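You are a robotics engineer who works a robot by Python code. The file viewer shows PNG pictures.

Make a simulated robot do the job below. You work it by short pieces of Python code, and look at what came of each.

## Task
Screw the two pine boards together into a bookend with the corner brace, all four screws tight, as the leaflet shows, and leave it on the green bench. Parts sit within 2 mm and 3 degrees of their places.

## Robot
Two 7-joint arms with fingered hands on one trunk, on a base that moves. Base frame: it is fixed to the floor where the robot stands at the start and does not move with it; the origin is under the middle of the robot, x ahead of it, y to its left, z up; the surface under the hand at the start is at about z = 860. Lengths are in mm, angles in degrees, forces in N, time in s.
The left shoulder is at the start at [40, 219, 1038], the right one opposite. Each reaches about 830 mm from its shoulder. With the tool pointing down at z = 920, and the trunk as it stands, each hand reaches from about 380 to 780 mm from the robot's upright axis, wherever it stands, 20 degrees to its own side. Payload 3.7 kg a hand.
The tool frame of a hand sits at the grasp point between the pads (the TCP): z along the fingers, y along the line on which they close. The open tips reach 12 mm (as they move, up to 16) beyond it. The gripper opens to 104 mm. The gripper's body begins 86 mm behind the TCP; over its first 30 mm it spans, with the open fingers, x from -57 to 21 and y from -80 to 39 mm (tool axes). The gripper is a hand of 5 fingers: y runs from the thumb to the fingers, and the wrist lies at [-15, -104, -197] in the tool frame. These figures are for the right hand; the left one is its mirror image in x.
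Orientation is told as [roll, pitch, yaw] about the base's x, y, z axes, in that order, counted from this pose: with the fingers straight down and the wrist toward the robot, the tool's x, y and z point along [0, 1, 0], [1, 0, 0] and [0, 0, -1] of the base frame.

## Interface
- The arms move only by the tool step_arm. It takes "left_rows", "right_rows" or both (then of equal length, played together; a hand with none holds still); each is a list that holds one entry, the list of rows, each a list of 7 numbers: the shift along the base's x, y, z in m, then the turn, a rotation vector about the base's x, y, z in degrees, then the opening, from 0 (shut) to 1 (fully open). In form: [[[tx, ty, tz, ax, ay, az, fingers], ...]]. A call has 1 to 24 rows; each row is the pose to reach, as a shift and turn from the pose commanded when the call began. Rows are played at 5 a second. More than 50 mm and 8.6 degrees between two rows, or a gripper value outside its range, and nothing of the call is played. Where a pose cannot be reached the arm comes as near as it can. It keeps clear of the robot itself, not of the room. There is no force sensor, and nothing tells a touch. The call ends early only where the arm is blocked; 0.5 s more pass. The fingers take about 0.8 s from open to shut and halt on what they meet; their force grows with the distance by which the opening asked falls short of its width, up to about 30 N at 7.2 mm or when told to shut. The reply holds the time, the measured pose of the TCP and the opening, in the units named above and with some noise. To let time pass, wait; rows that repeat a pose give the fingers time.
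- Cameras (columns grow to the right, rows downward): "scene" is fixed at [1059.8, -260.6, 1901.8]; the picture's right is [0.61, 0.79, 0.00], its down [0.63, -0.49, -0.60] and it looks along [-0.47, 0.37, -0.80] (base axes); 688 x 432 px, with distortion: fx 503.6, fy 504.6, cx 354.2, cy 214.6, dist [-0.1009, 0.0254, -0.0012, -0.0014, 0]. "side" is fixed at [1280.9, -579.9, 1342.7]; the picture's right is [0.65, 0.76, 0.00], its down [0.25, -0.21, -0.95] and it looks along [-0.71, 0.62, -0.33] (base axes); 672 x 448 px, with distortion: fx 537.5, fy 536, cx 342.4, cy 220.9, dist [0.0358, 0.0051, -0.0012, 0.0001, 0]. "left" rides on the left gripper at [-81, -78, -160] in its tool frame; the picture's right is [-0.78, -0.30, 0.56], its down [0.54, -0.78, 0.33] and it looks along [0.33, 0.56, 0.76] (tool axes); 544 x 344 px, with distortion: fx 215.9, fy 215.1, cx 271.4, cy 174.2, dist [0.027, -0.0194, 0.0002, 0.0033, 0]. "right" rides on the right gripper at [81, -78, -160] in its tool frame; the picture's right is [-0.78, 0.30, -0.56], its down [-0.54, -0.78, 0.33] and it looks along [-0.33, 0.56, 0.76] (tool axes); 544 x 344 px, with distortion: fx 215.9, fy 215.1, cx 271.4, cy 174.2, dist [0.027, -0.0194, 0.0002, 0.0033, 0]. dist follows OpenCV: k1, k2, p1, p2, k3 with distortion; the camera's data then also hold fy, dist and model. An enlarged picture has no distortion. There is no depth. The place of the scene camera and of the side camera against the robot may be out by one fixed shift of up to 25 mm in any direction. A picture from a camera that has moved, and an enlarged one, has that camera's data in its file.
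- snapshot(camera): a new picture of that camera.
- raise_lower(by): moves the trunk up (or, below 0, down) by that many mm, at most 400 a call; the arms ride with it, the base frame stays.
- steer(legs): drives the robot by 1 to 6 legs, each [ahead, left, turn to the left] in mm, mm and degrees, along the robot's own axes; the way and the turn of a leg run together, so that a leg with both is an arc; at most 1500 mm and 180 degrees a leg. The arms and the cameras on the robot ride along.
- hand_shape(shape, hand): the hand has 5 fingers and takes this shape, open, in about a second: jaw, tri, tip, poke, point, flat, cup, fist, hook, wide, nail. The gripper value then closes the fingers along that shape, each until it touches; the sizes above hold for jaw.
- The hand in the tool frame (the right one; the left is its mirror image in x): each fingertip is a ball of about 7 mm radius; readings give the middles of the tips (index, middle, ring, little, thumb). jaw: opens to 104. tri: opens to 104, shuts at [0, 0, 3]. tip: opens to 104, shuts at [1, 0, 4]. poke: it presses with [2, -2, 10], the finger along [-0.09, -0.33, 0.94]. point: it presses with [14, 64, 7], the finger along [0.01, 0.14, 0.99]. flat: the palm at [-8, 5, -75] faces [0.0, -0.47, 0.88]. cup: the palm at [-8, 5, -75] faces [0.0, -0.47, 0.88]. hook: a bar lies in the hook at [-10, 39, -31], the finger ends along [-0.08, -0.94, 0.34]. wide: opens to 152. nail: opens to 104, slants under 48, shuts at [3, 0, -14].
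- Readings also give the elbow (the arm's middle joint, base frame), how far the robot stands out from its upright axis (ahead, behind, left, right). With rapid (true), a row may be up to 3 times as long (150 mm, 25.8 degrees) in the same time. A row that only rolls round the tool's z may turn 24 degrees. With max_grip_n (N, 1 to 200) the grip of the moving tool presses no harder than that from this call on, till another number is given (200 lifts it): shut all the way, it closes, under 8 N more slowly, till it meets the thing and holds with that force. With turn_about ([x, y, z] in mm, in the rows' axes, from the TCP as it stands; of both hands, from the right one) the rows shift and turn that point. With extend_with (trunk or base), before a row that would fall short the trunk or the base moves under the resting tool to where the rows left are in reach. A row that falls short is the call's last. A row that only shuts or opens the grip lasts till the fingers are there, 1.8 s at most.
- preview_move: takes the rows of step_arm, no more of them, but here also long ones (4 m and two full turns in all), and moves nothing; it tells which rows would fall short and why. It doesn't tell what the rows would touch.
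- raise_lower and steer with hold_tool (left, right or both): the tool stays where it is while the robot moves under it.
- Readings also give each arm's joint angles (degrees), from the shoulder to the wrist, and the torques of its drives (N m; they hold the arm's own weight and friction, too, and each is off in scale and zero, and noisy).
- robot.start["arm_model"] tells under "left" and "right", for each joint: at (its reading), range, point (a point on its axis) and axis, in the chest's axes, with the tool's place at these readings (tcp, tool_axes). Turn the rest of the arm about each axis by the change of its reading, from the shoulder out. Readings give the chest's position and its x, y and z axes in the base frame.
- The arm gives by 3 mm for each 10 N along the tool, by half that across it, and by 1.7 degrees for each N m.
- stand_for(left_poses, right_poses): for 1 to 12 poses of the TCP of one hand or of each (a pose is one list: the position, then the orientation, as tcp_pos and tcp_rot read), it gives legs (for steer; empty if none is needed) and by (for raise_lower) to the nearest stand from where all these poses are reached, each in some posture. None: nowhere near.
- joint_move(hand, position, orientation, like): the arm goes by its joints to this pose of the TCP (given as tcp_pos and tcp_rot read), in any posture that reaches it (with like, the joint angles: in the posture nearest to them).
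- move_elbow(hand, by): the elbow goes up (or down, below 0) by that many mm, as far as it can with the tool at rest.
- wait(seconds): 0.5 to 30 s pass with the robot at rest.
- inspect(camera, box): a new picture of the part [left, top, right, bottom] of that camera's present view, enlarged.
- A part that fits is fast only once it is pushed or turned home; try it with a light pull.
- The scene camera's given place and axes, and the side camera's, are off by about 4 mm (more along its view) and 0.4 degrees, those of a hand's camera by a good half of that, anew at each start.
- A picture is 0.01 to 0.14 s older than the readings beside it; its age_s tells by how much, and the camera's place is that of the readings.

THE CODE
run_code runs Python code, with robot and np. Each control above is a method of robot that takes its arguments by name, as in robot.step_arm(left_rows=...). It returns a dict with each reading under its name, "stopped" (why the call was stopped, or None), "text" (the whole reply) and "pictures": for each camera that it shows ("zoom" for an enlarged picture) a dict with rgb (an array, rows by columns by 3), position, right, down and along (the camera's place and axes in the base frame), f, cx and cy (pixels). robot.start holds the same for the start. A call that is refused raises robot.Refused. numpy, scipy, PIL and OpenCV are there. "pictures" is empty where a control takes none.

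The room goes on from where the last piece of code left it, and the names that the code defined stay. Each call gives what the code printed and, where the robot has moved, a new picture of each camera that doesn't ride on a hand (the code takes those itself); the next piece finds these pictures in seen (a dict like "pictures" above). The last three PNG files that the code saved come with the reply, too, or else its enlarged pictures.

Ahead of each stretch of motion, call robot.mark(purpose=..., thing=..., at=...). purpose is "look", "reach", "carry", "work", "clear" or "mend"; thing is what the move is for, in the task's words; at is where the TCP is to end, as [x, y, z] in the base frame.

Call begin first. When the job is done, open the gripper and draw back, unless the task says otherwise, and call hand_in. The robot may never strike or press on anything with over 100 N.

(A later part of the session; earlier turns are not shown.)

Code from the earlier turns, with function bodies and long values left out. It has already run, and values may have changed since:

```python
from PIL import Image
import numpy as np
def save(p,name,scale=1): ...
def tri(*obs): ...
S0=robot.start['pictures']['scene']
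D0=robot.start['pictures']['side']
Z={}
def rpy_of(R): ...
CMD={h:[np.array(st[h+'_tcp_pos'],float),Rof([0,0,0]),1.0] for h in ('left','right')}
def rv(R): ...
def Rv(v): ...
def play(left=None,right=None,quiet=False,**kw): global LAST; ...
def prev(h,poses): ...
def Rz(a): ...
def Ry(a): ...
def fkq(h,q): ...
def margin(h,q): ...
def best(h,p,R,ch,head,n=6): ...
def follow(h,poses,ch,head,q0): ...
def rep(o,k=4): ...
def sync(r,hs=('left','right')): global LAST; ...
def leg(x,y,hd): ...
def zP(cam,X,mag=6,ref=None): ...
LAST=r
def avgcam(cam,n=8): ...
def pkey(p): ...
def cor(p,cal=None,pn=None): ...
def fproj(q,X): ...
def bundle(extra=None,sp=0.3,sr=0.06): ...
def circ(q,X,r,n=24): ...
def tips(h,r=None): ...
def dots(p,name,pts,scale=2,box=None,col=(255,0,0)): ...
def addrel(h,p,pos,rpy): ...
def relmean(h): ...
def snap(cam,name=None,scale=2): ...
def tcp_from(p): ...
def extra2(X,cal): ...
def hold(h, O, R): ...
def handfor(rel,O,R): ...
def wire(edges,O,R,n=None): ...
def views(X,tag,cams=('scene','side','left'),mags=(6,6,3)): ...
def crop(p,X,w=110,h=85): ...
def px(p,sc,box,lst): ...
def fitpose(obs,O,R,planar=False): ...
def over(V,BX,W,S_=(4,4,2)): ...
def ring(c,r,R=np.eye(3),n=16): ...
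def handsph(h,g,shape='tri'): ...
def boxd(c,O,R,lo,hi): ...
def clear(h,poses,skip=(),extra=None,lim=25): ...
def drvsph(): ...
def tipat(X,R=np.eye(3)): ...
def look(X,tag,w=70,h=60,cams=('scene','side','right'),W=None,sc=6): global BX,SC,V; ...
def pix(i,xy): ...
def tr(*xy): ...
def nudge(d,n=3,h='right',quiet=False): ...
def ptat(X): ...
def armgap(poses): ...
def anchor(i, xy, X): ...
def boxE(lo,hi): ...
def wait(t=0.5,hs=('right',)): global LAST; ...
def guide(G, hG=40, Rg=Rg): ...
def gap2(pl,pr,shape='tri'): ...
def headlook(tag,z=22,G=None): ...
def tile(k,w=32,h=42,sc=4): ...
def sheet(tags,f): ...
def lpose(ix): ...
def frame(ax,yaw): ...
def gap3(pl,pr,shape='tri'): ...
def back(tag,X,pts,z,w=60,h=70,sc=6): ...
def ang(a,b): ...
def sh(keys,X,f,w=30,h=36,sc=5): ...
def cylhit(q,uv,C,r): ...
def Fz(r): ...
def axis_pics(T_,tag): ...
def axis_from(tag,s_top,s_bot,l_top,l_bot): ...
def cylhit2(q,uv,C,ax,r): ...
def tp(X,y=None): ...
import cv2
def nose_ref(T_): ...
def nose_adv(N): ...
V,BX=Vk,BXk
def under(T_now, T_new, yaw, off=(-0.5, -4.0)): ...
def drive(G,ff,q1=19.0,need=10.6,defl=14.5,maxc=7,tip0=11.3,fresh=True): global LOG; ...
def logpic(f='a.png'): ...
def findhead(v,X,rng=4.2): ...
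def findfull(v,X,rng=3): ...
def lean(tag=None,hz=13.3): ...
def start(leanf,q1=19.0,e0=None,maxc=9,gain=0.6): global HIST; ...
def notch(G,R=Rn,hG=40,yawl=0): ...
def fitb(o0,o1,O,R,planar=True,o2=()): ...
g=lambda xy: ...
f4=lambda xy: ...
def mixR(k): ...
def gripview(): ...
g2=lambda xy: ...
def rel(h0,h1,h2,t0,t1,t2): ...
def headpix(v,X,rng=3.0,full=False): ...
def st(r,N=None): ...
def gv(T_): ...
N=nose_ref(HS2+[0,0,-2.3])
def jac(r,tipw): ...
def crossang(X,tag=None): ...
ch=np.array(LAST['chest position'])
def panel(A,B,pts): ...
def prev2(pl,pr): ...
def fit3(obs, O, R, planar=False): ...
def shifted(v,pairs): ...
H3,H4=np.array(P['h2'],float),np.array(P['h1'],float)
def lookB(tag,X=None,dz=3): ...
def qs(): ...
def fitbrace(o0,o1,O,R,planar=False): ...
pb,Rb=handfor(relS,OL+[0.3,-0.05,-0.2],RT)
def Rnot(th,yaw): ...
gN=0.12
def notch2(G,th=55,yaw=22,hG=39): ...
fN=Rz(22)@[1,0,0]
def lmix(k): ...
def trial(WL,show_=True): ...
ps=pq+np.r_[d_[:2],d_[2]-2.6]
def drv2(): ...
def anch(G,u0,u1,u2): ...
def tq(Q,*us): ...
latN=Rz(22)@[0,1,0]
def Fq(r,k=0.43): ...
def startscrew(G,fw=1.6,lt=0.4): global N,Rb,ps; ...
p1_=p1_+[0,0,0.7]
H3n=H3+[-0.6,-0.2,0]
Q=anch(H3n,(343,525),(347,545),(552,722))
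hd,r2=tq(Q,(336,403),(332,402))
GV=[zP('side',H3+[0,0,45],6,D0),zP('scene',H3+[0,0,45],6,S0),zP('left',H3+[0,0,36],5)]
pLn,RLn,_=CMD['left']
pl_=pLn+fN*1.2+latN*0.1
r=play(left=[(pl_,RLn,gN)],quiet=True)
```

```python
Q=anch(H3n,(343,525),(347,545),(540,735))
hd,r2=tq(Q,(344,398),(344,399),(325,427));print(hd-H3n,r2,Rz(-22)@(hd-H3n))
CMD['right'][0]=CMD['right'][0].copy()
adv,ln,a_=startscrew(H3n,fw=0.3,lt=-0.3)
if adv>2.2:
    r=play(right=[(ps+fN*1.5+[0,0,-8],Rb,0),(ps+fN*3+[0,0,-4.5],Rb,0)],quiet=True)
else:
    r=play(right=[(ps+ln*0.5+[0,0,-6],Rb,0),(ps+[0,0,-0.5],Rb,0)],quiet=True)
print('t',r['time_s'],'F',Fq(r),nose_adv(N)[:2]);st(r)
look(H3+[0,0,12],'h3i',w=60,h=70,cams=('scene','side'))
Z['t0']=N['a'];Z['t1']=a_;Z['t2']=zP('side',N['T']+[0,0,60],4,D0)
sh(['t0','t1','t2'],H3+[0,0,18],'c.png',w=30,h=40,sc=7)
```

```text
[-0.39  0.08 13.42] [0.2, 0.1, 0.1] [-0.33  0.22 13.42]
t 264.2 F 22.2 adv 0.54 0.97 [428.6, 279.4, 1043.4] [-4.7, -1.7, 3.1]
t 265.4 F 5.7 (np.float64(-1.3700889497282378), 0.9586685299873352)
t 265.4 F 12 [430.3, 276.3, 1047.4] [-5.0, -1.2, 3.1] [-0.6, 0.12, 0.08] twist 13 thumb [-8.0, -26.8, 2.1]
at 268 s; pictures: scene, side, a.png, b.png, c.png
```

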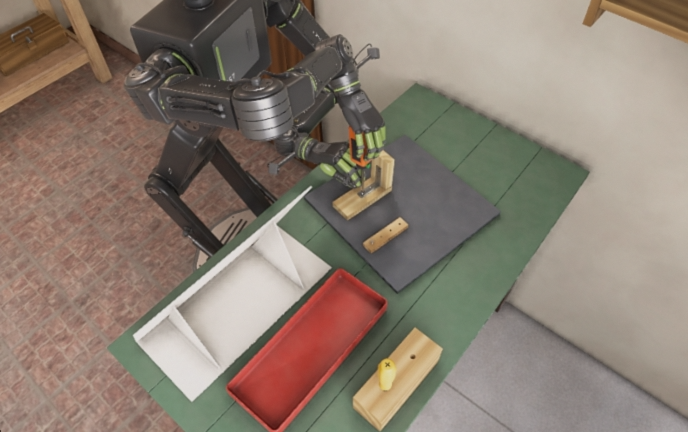

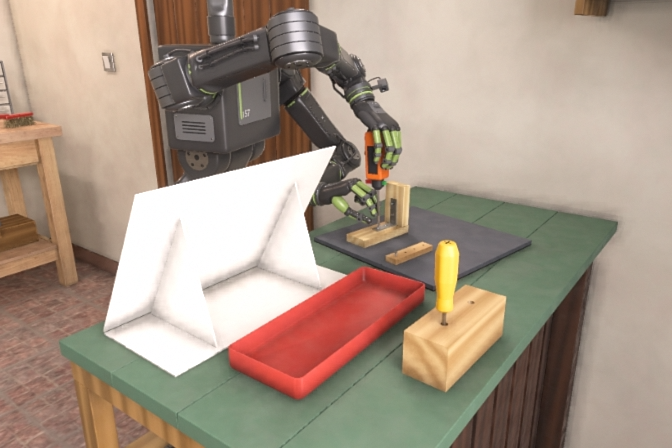

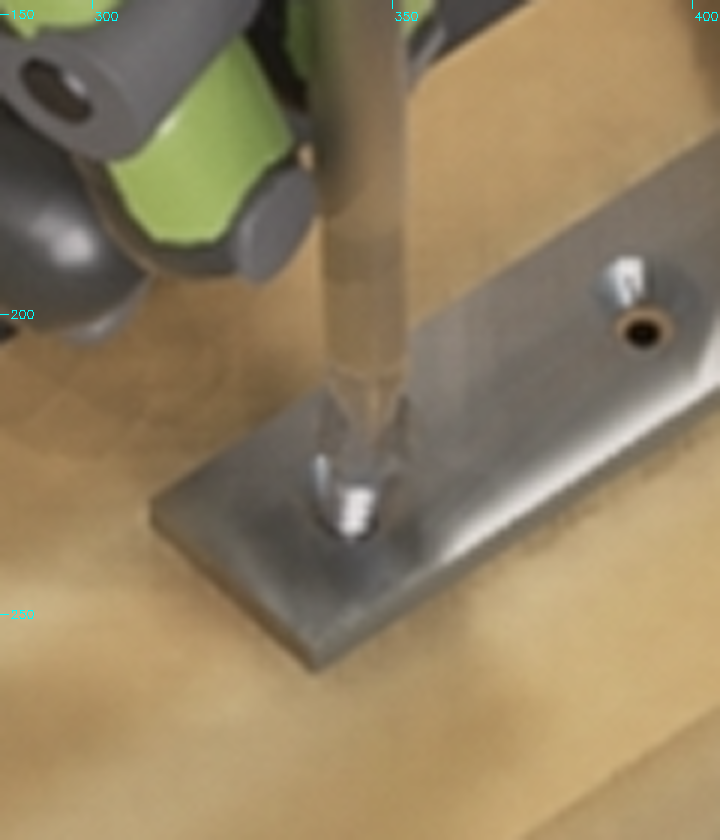

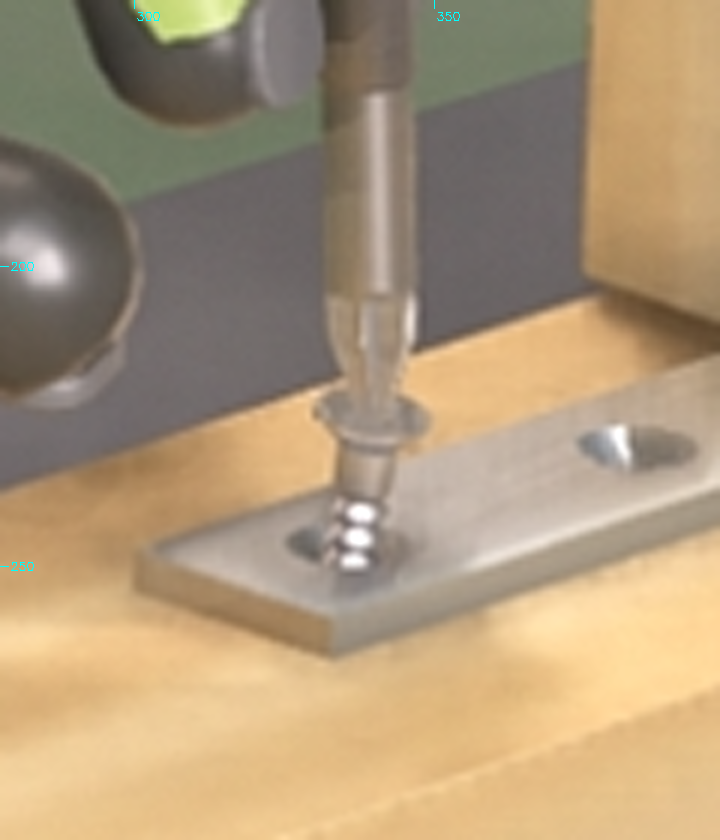

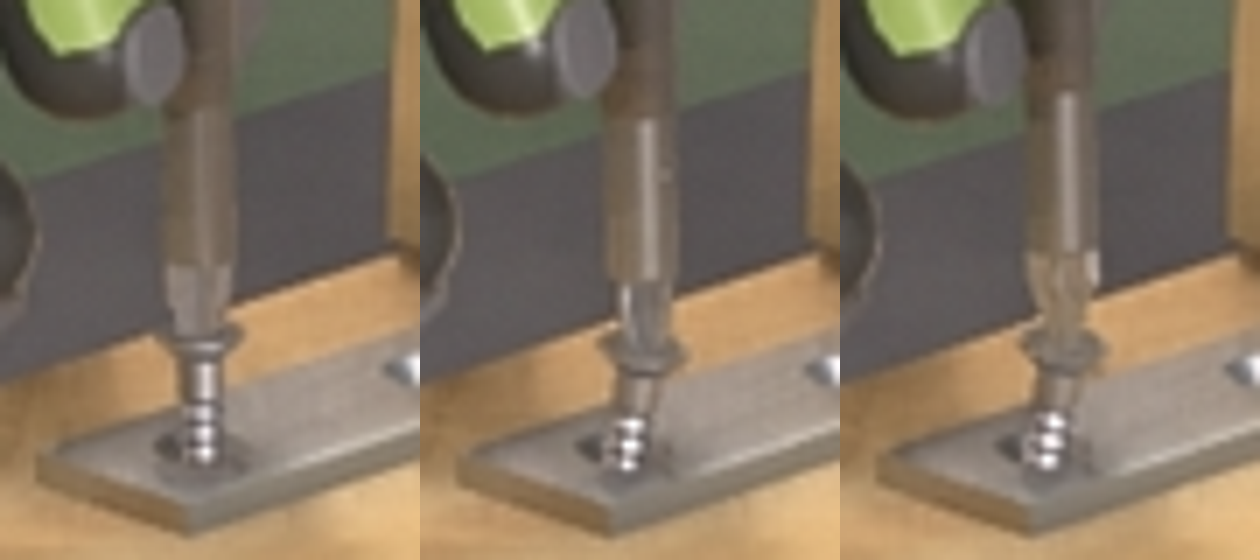

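```python
p2_=ps+[0,0,1.0]+latN*4.5+fN*0.3
r=play(right=[(ps+[0,0,1.0]+latN*1.5,Rb,0),(p2_,Rb,0)],quiet=True);print('F',Fq(r),r['left_tcp_pos'],r['left_fingertips']);st(r)
look(H3+[0,0,12],'h3j',w=60,h=70,cams=('scene','side','left'))
```

```text
F 3.3 [419.2, 258.2, 921.6] [[-8.4, 13.2, 3.2], [9.7, 13.2, 3.7], [25.2, -7.4, -56.3], [36.0, -8.0, -62.0], [0.6, -14.2, 2.6]]
t 270.9 F 10 [429.5, 280.6, 1048.0] [-5.1, -1.3, 3.1] [-0.47, 0.0, 0.07] twist 12 thumb [-11.1, -27.2, 2.2]
at 271 s; pictures: scene, side, a.png, b.png, c.png
```

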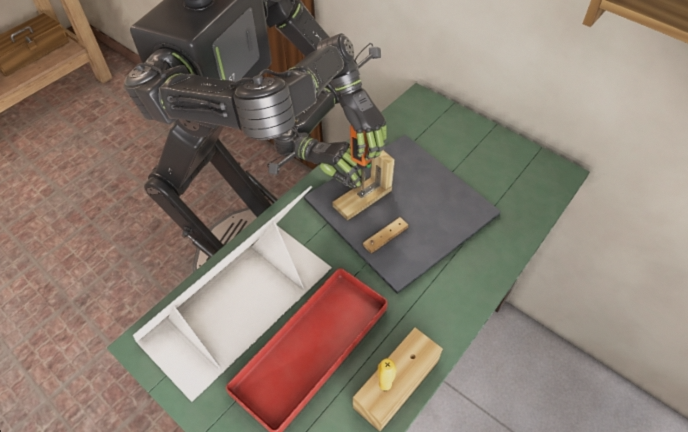

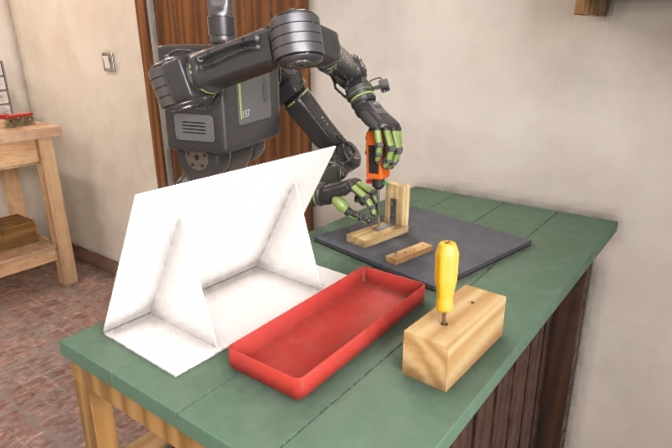

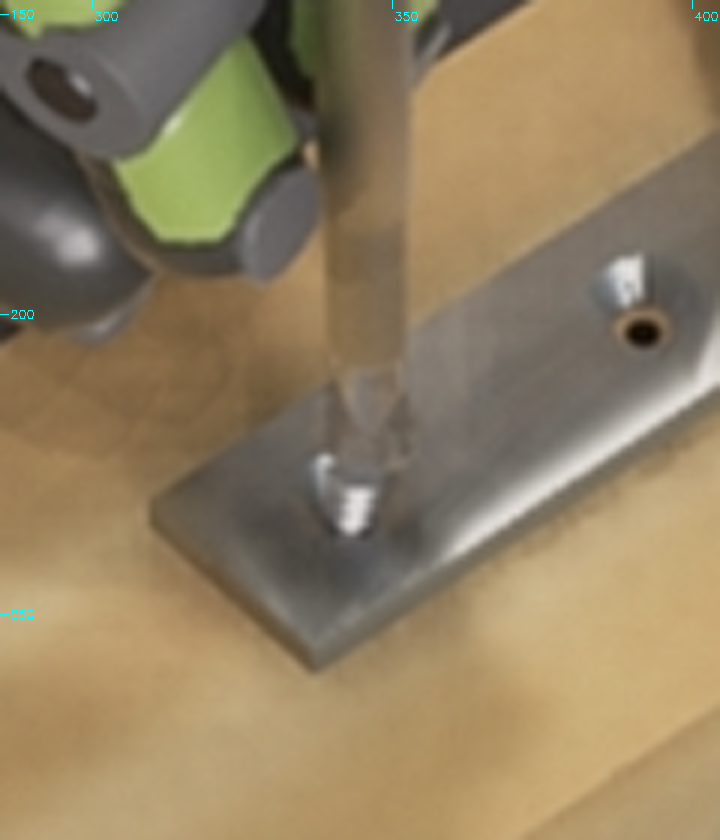

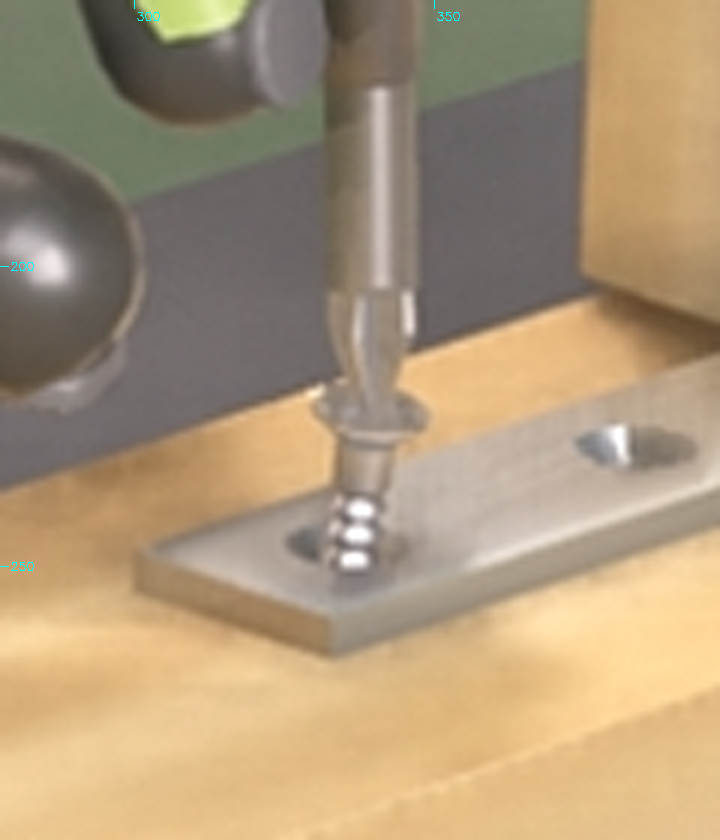

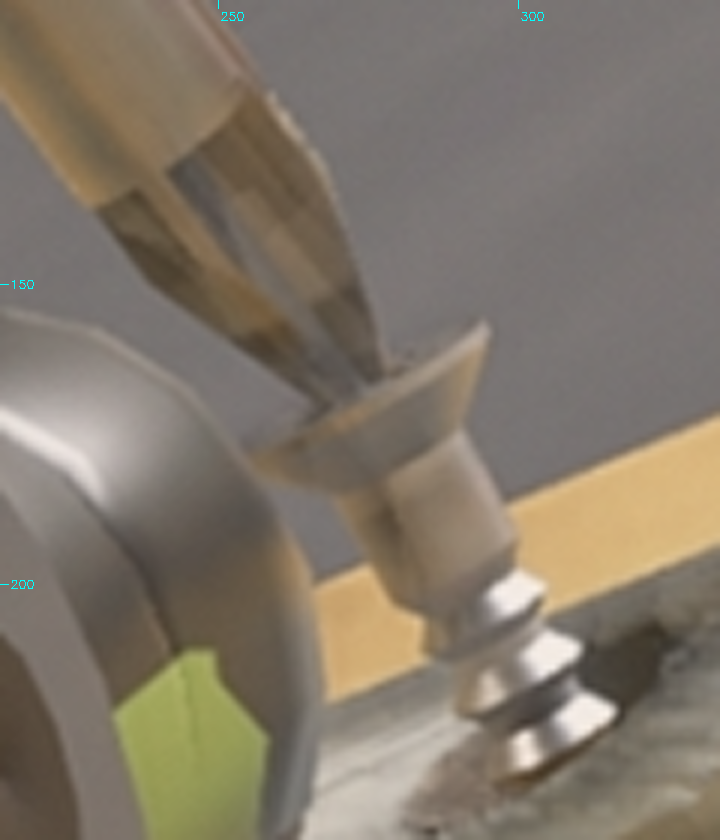

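```python
p3_=p2_+[0,0,1.0]-fN*2.0
r=play(right=[(p3_,Rb,0)],quiet=True);print('F',Fq(r),r['left_tcp_pos'],r['left_fingertips']);st(r)
look(H3+[0,0,12],'h3k',w=60,h=70,cams=('scene','side','left'))
```

```text
F 0.9 [418.9, 258.4, 921.9] [[-8.4, 13.2, 3.2], [7.9, 13.8, 4.6], [25.2, -7.4, -56.3], [36.0, -8.0, -62.0], [0.6, -14.2, 2.6]]
t 271.6 F 8 [428.2, 280.6, 1047.8] [-4.9, -1.5, 3.0] [-0.36, -0.1, 0.12] twist 14 thumb [-11.1, -27.2, 2.2]
at 272 s; pictures: scene, side, a.png, b.png, c.png
```

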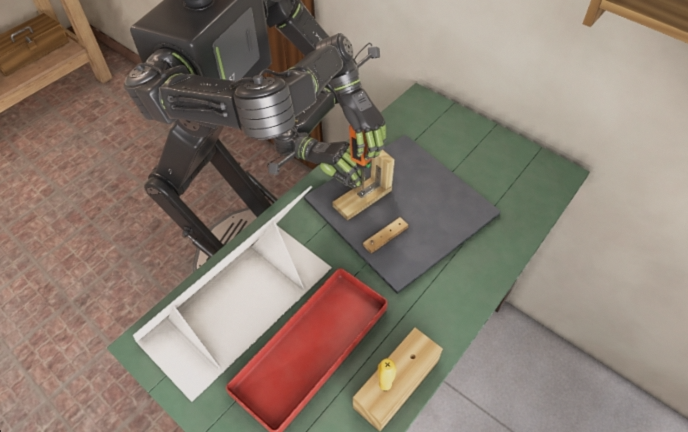

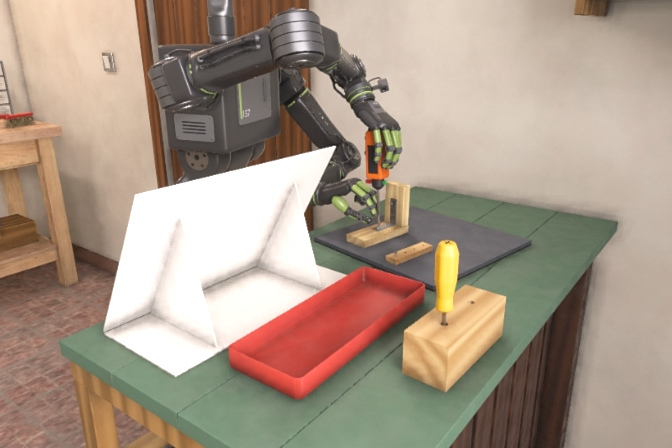

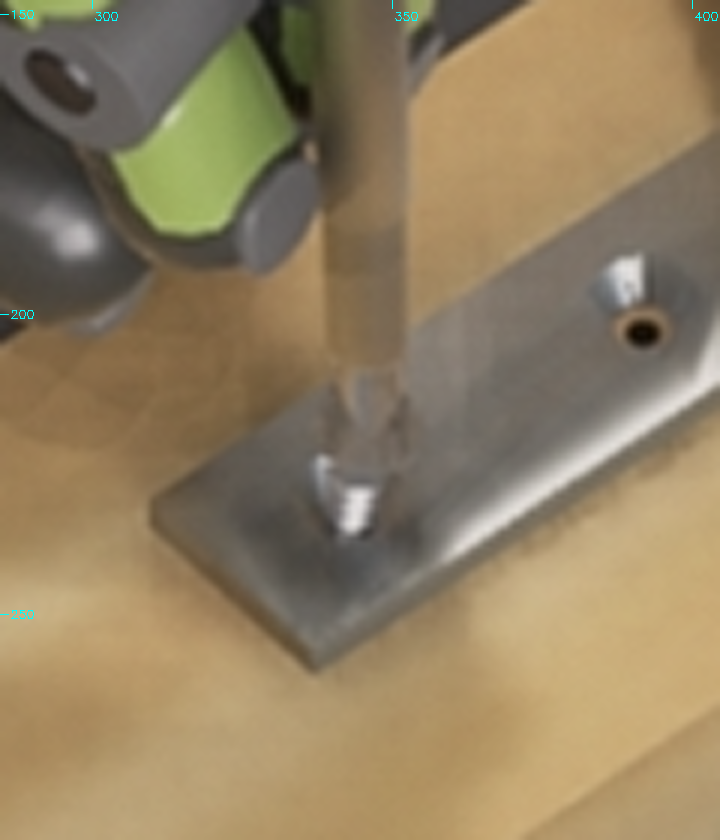

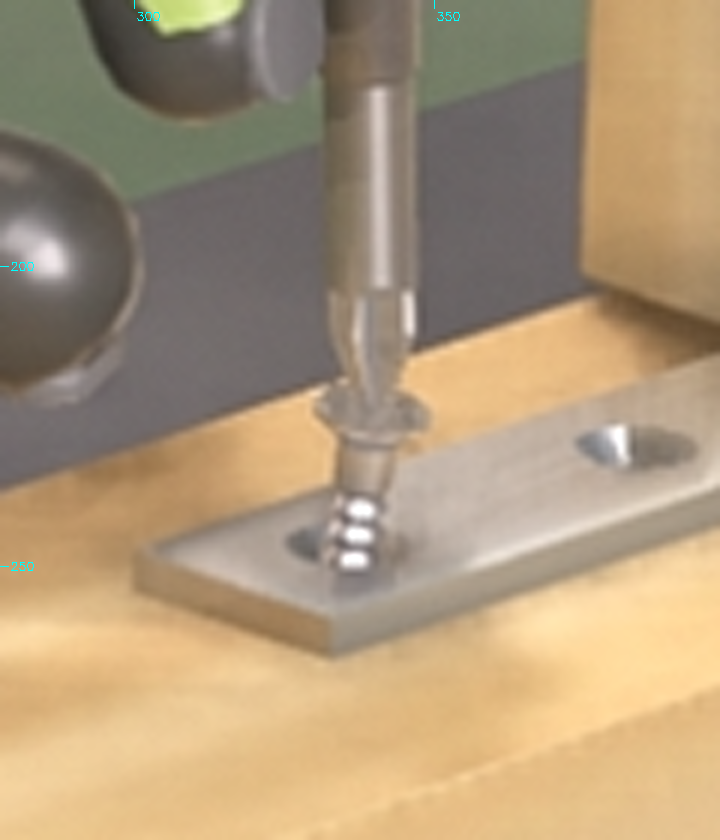

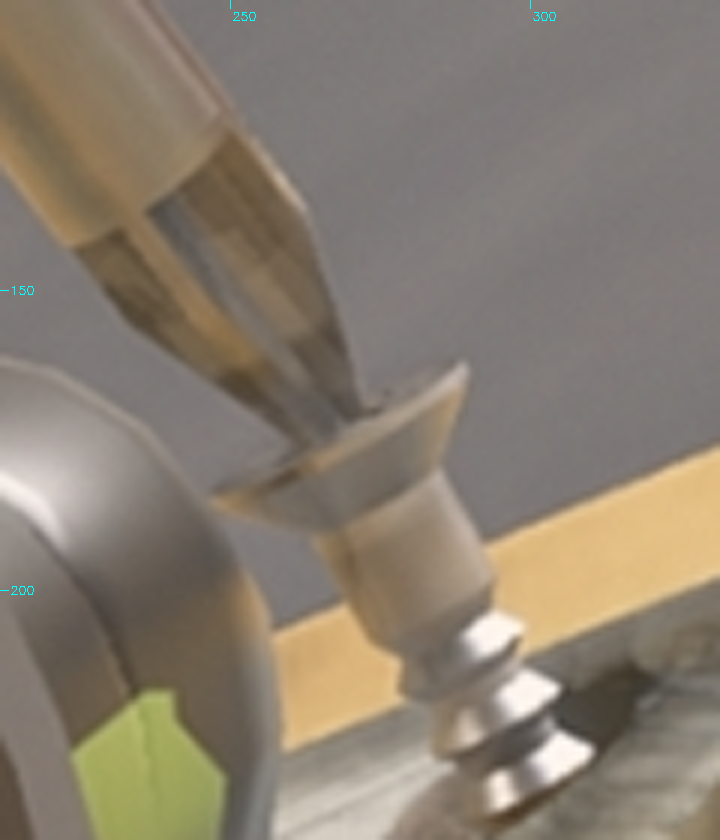

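```python
look(H3+[-5,0,48],'h3l',w=70,h=70,cams=('scene','side'),sc=6)
v=zP('left',H3+[-3,0,40],5);save(v,'c.png',2);V.append(v)
v2=zP('right',H3+[-3,0,45],6);save(v2,'d.png',2)
```

```text
at 272 s; pictures: b.png, c.png, d.png
```

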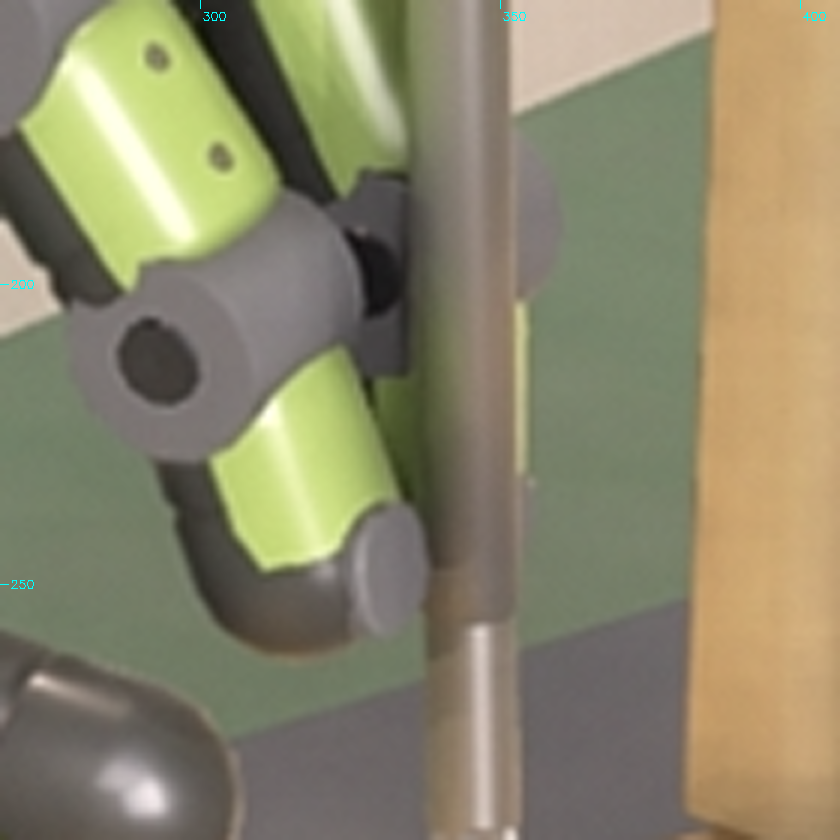

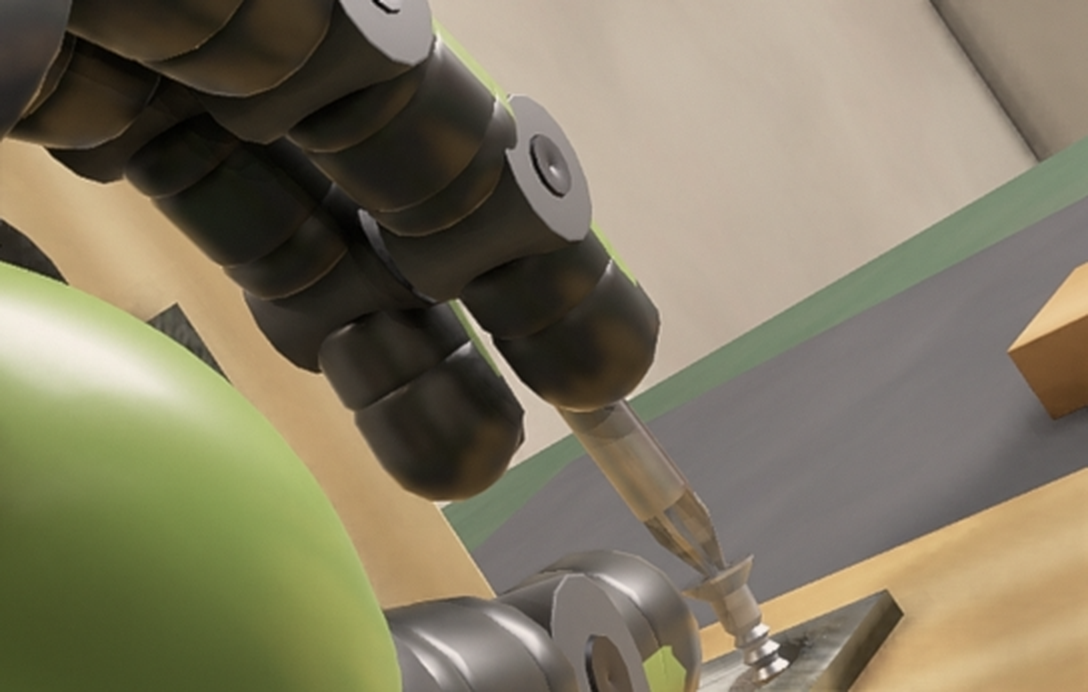

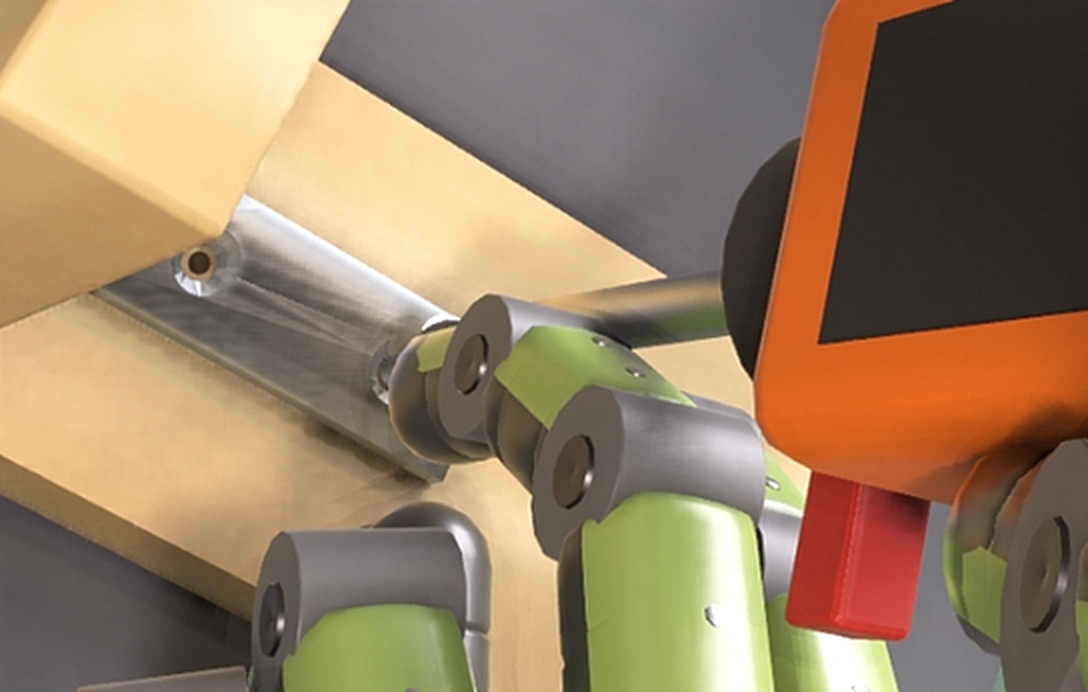

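```python
pLn,RLn,_=CMD['left'];pl_=pLn-fN*2.6
r=play(left=[(pl_,RLn,gN)],right=[(p3_+[0,0,-0.8],Rb,0)],quiet=True);print('F',Fq(r),r['left_tcp_pos'],r['left_fingertips']);st(r)
look(H3+[0,0,12],'h3m',w=60,h=70,cams=('scene','side','left'))
```

```text
F 2.4 [417.7, 257.4, 922.0] [[-8.4, 13.2, 3.2], [7.9, 13.1, 2.7], [25.2, -7.4, -56.3], [36.0, -8.0, -62.0], [0.6, -14.2, 2.6]]
t 272.8 F 9 [426.5, 280.5, 1048.2] [-5.1, -1.5, 3.1] [-0.54, 0.04, 0.09] twist 14 thumb [-11.1, -27.2, 2.2]
at 273 s; pictures: scene, side, a.png, b.png, c.png
```

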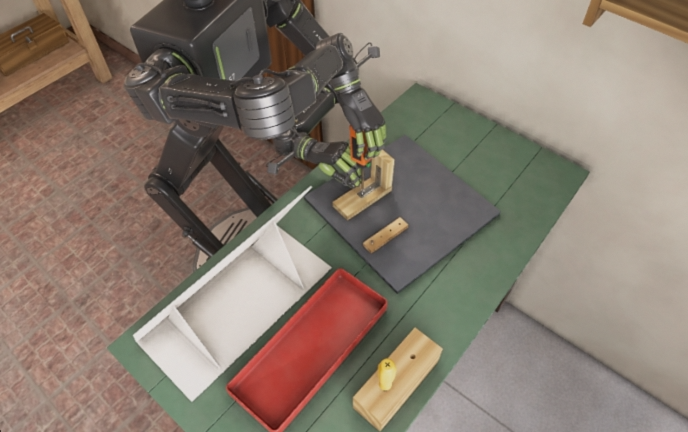

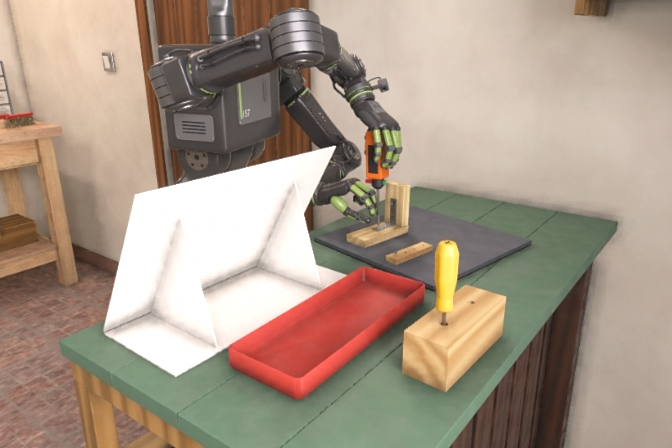

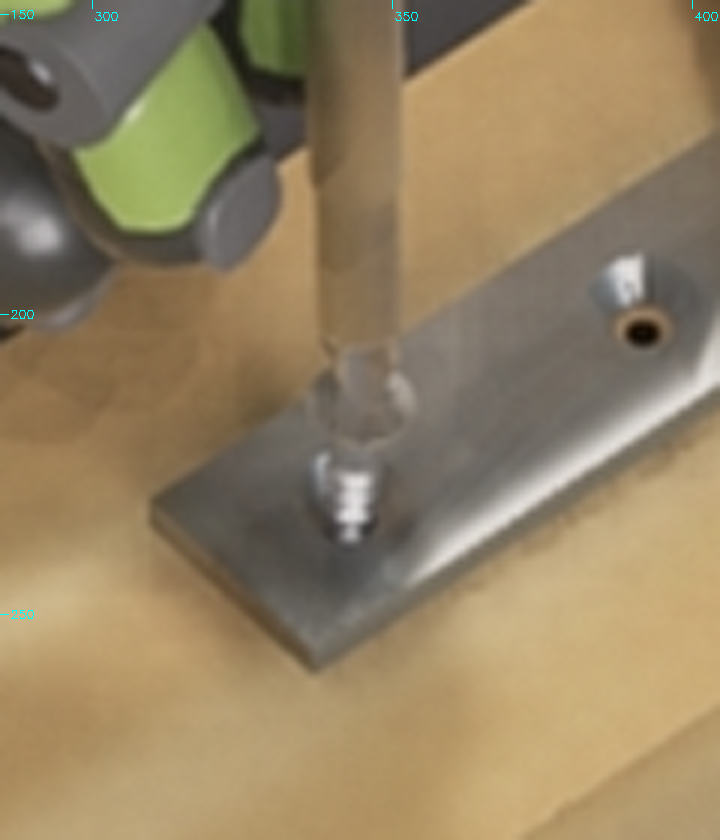

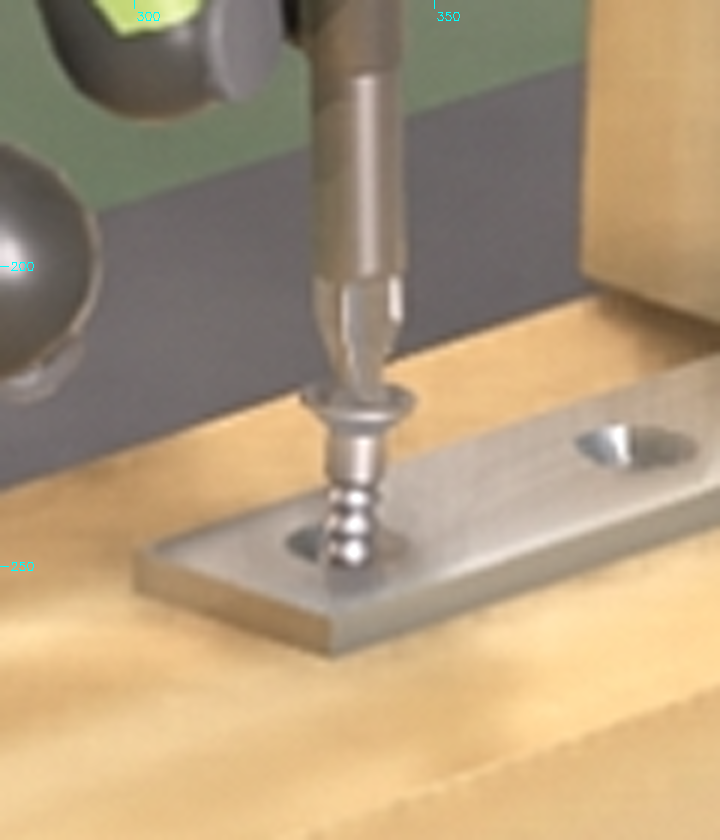

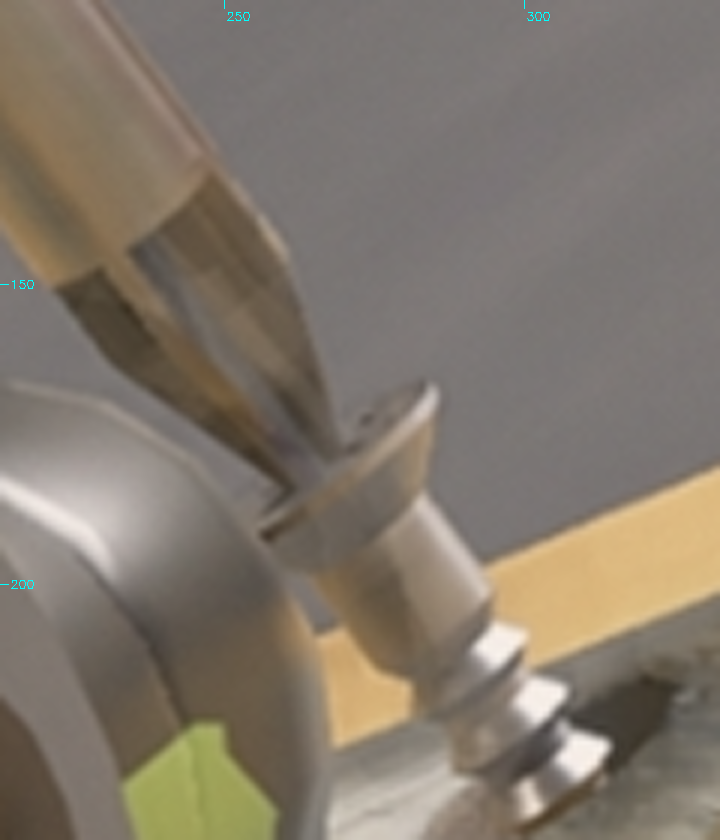

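```python
Q=anch(H3n,(344,526),(348,546),(550,775))
hd,r2=tq(Q,(362,406),(358,401),(327,468));print(hd-H3n,r2,Rz(-22)@(hd-H3n))
def enh(cam,X,w,h,sc,n=4):
    ref={'scene':S0,'side':D0}.get(cam) or snap(cam);vs=[zP(cam,X,6,ref) for _ in range(n)];b=crop(vs[0],X,w,h)
    im=np.mean([v['rgb'][b[1]:b[3],b[0]:b[2]].astype(float) for v in vs],axis=0);lo,hi=np.percentile(im,[1,99])
    im=np.clip((im-lo)/(hi-lo),0,1)*255;return cv2.resize(im.astype(np.uint8),None,fx=sc,fy=sc,interpolation=cv2.INTER_CUBIC),vs[0],b
ims=[enh(c,hd+[0,0,2],18,18,18) for c in ('scene','side')]
Image.fromarray(np.hstack([i[0] for i in ims])).save('a.png')
GV=[zP('side',hd+[0,0,115],4,D0),zP('scene',hd+[0,0,105],4,S0)];save(GV[0],'b.png',2);save(GV[1],'c.png',2)
```

```text
[ 0.39  0.82 13.32] [0.2, 0.2, 0.1] [ 0.66  0.61 13.32]
at 273 s; pictures: a.png, b.png, c.png
```

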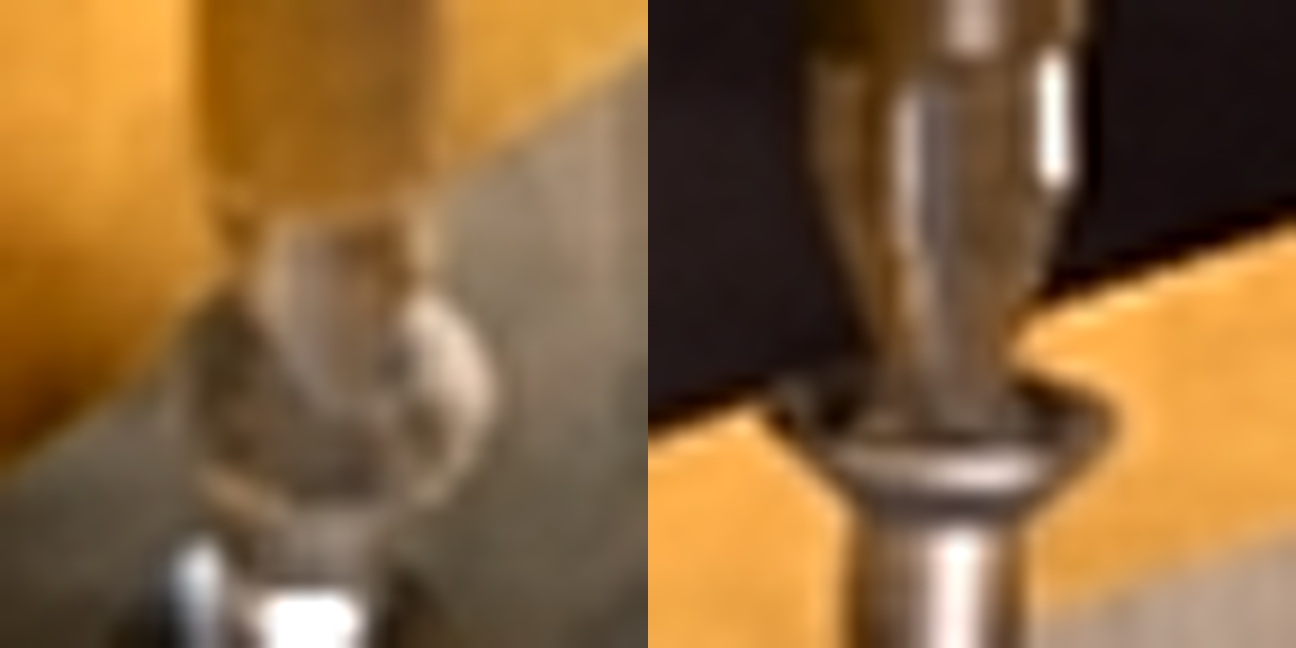

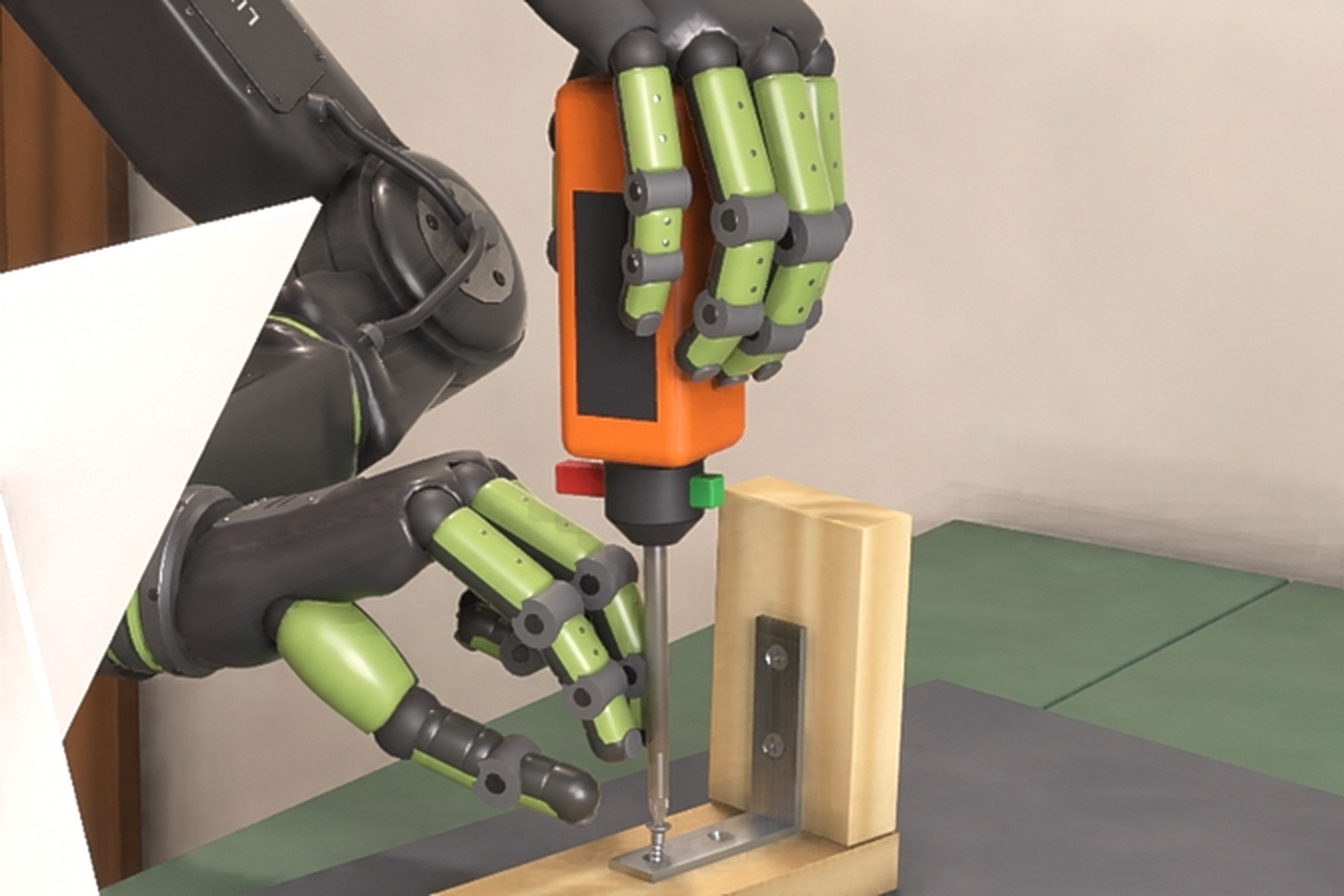

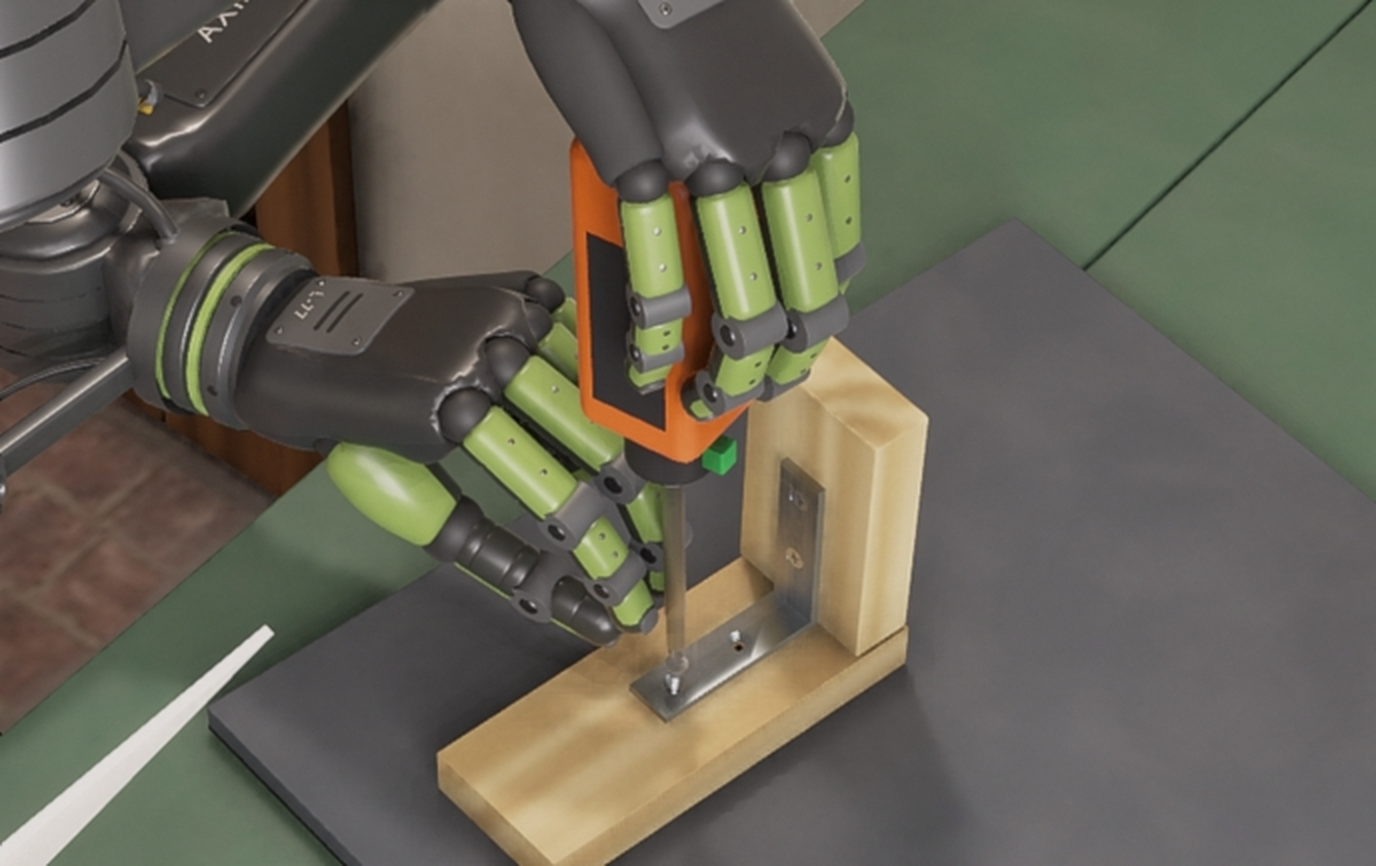

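```python
A,B=[cor(v) for v in GV]
c_,yD=panel(A,B,[('TL',(572,191),(587,233)),('BL',(578,414),(594,398)),('BR',(657,421),(665,430))])
t0,rr=tri((A,g2((659,826))),(B,g2((676,663))));print(t0,rr,hd,c_,yD,np.degrees((c_-t0)[:2]/(c_-t0)[2]))
tl=np.degrees((c_-t0)[:2]/(c_-t0)[2]);axd=np.r_[np.tan(np.radians(tl)),1];axd/=np.linalg.norm(axd)
Tn=hd+[0,0,-0.5];relD=hold('right',Tn,frame(axd,yD));print(relD[0])
def Rdrv(fw,lt,yaw):
    a=np.array([0,0,1.])+fN*np.tan(np.radians(fw))+latN*np.tan(np.radians(lt));return frame(a/np.linalg.norm(a),yaw)
Tt=np.r_[H3n[:2],Tn[2]]-fN*0.3
R0_=frame(axd,yD);R1_=Rdrv(0.7,-1.2,yD-21)
rows_=[(*tipat(Tn+(Tt-Tn)*k+[0,0,0.2],Rv(rv(R1_@R0_.T)*k)@R0_),0) for k in (0.2,0.5,0.8,1.0)]
print(rows_[-1][0],rpy_of(rows_[-1][1]));_=prev('right',rows_+[(rows_[-1][0]+[0,0,-30],rows_[-1][1],0)]);rep(follow('right',rows_,ch,28.7,LAST['right_joint angles']),4)
print(gap3(CMD['left'],(rows_[-1][0]+[0,0,-10],rows_[-1][1],0)))
```

```text
TL (array([ 419.25,  241.46, 1093.51]), [0.2, 0.2])
BL (array([ 423.18,  241.04, 1030.04]), [0.0, 0.0])
BR (array([ 447.01,  248.92, 1031.22]), [0.1, 0.1])
[435.85 264.36 903.4 ] [0.0, 0.0] [436.84 264.36 903.74] [ 427.66  265.   1030.63] 20.384347858812013 [-3.69  0.29]
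[ -4.69   5.07 143.54]
[ 445.1   275.49 1046.36] [ -3.82   3.92 -18.15]
every row is in reach
right fingertips at the last pose, as now bent (base frame): [[466.0, 277.0, 1012.0], [465.0, 258.0, 1013.0], [464.0, 240.0, 1018.0], [452.0, 229.0, 1031.0], [415.0, 274.0, 1018.0]]
   0 [ 107.   12. -104.  108. -106.  100.  -58.] e0.0 elb [ 459.   29. 1312.] wr [ 327.  283. 1244.]
   3 [ 108.   11. -106.  100.  -96.  101.  -49.] e0.0 elb [ 455.   33. 1318.] wr [ 358.  302. 1251.]
[(16.2, 11, 25), (17.1, 15, 25), (25.5, 10, 25), (26.2, 14, 25)]
at 273 s; pictures: scene, side
```

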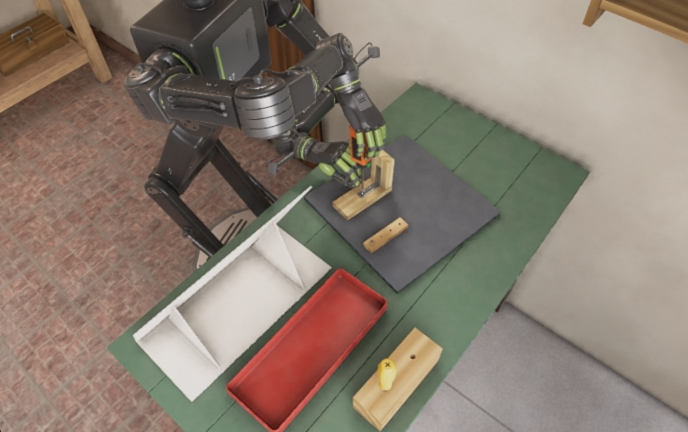

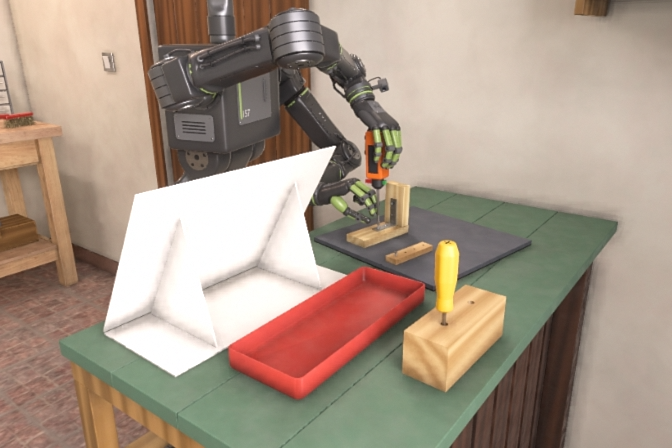

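```python
robot.mark(purpose='mend',thing='third screw: seat the bit again and stand the driver upright',at=[float(v) for v in rows_[-1][0]])
r=play(right=rows_,quiet=True);print('F',Fq(r),r['left_tcp_pos'],r['right_joint angles'],r['right_joint torques']);st(r)
look(H3+[0,0,12],'h3n',w=60,h=70,cams=('scene','side','left'))
```

```text
F 1.8 [416.5, 257.2, 922.1] [105.4, 11.4, -101.9, 100.1, -98.7, 104.1, -49.3] [14.98, 0.02, 5.33, -1.02, -0.28, 0.39, -0.06]
t 274.0 F 9 [444.4, 277.5, 1048.3] [-3.7, 3.9, -18.2] [-0.28, 0.39, -0.06] twist 13 thumb [-10.0, -27.7, 2.1]
at 274 s; pictures: scene, side, a.png, b.png, c.png
```

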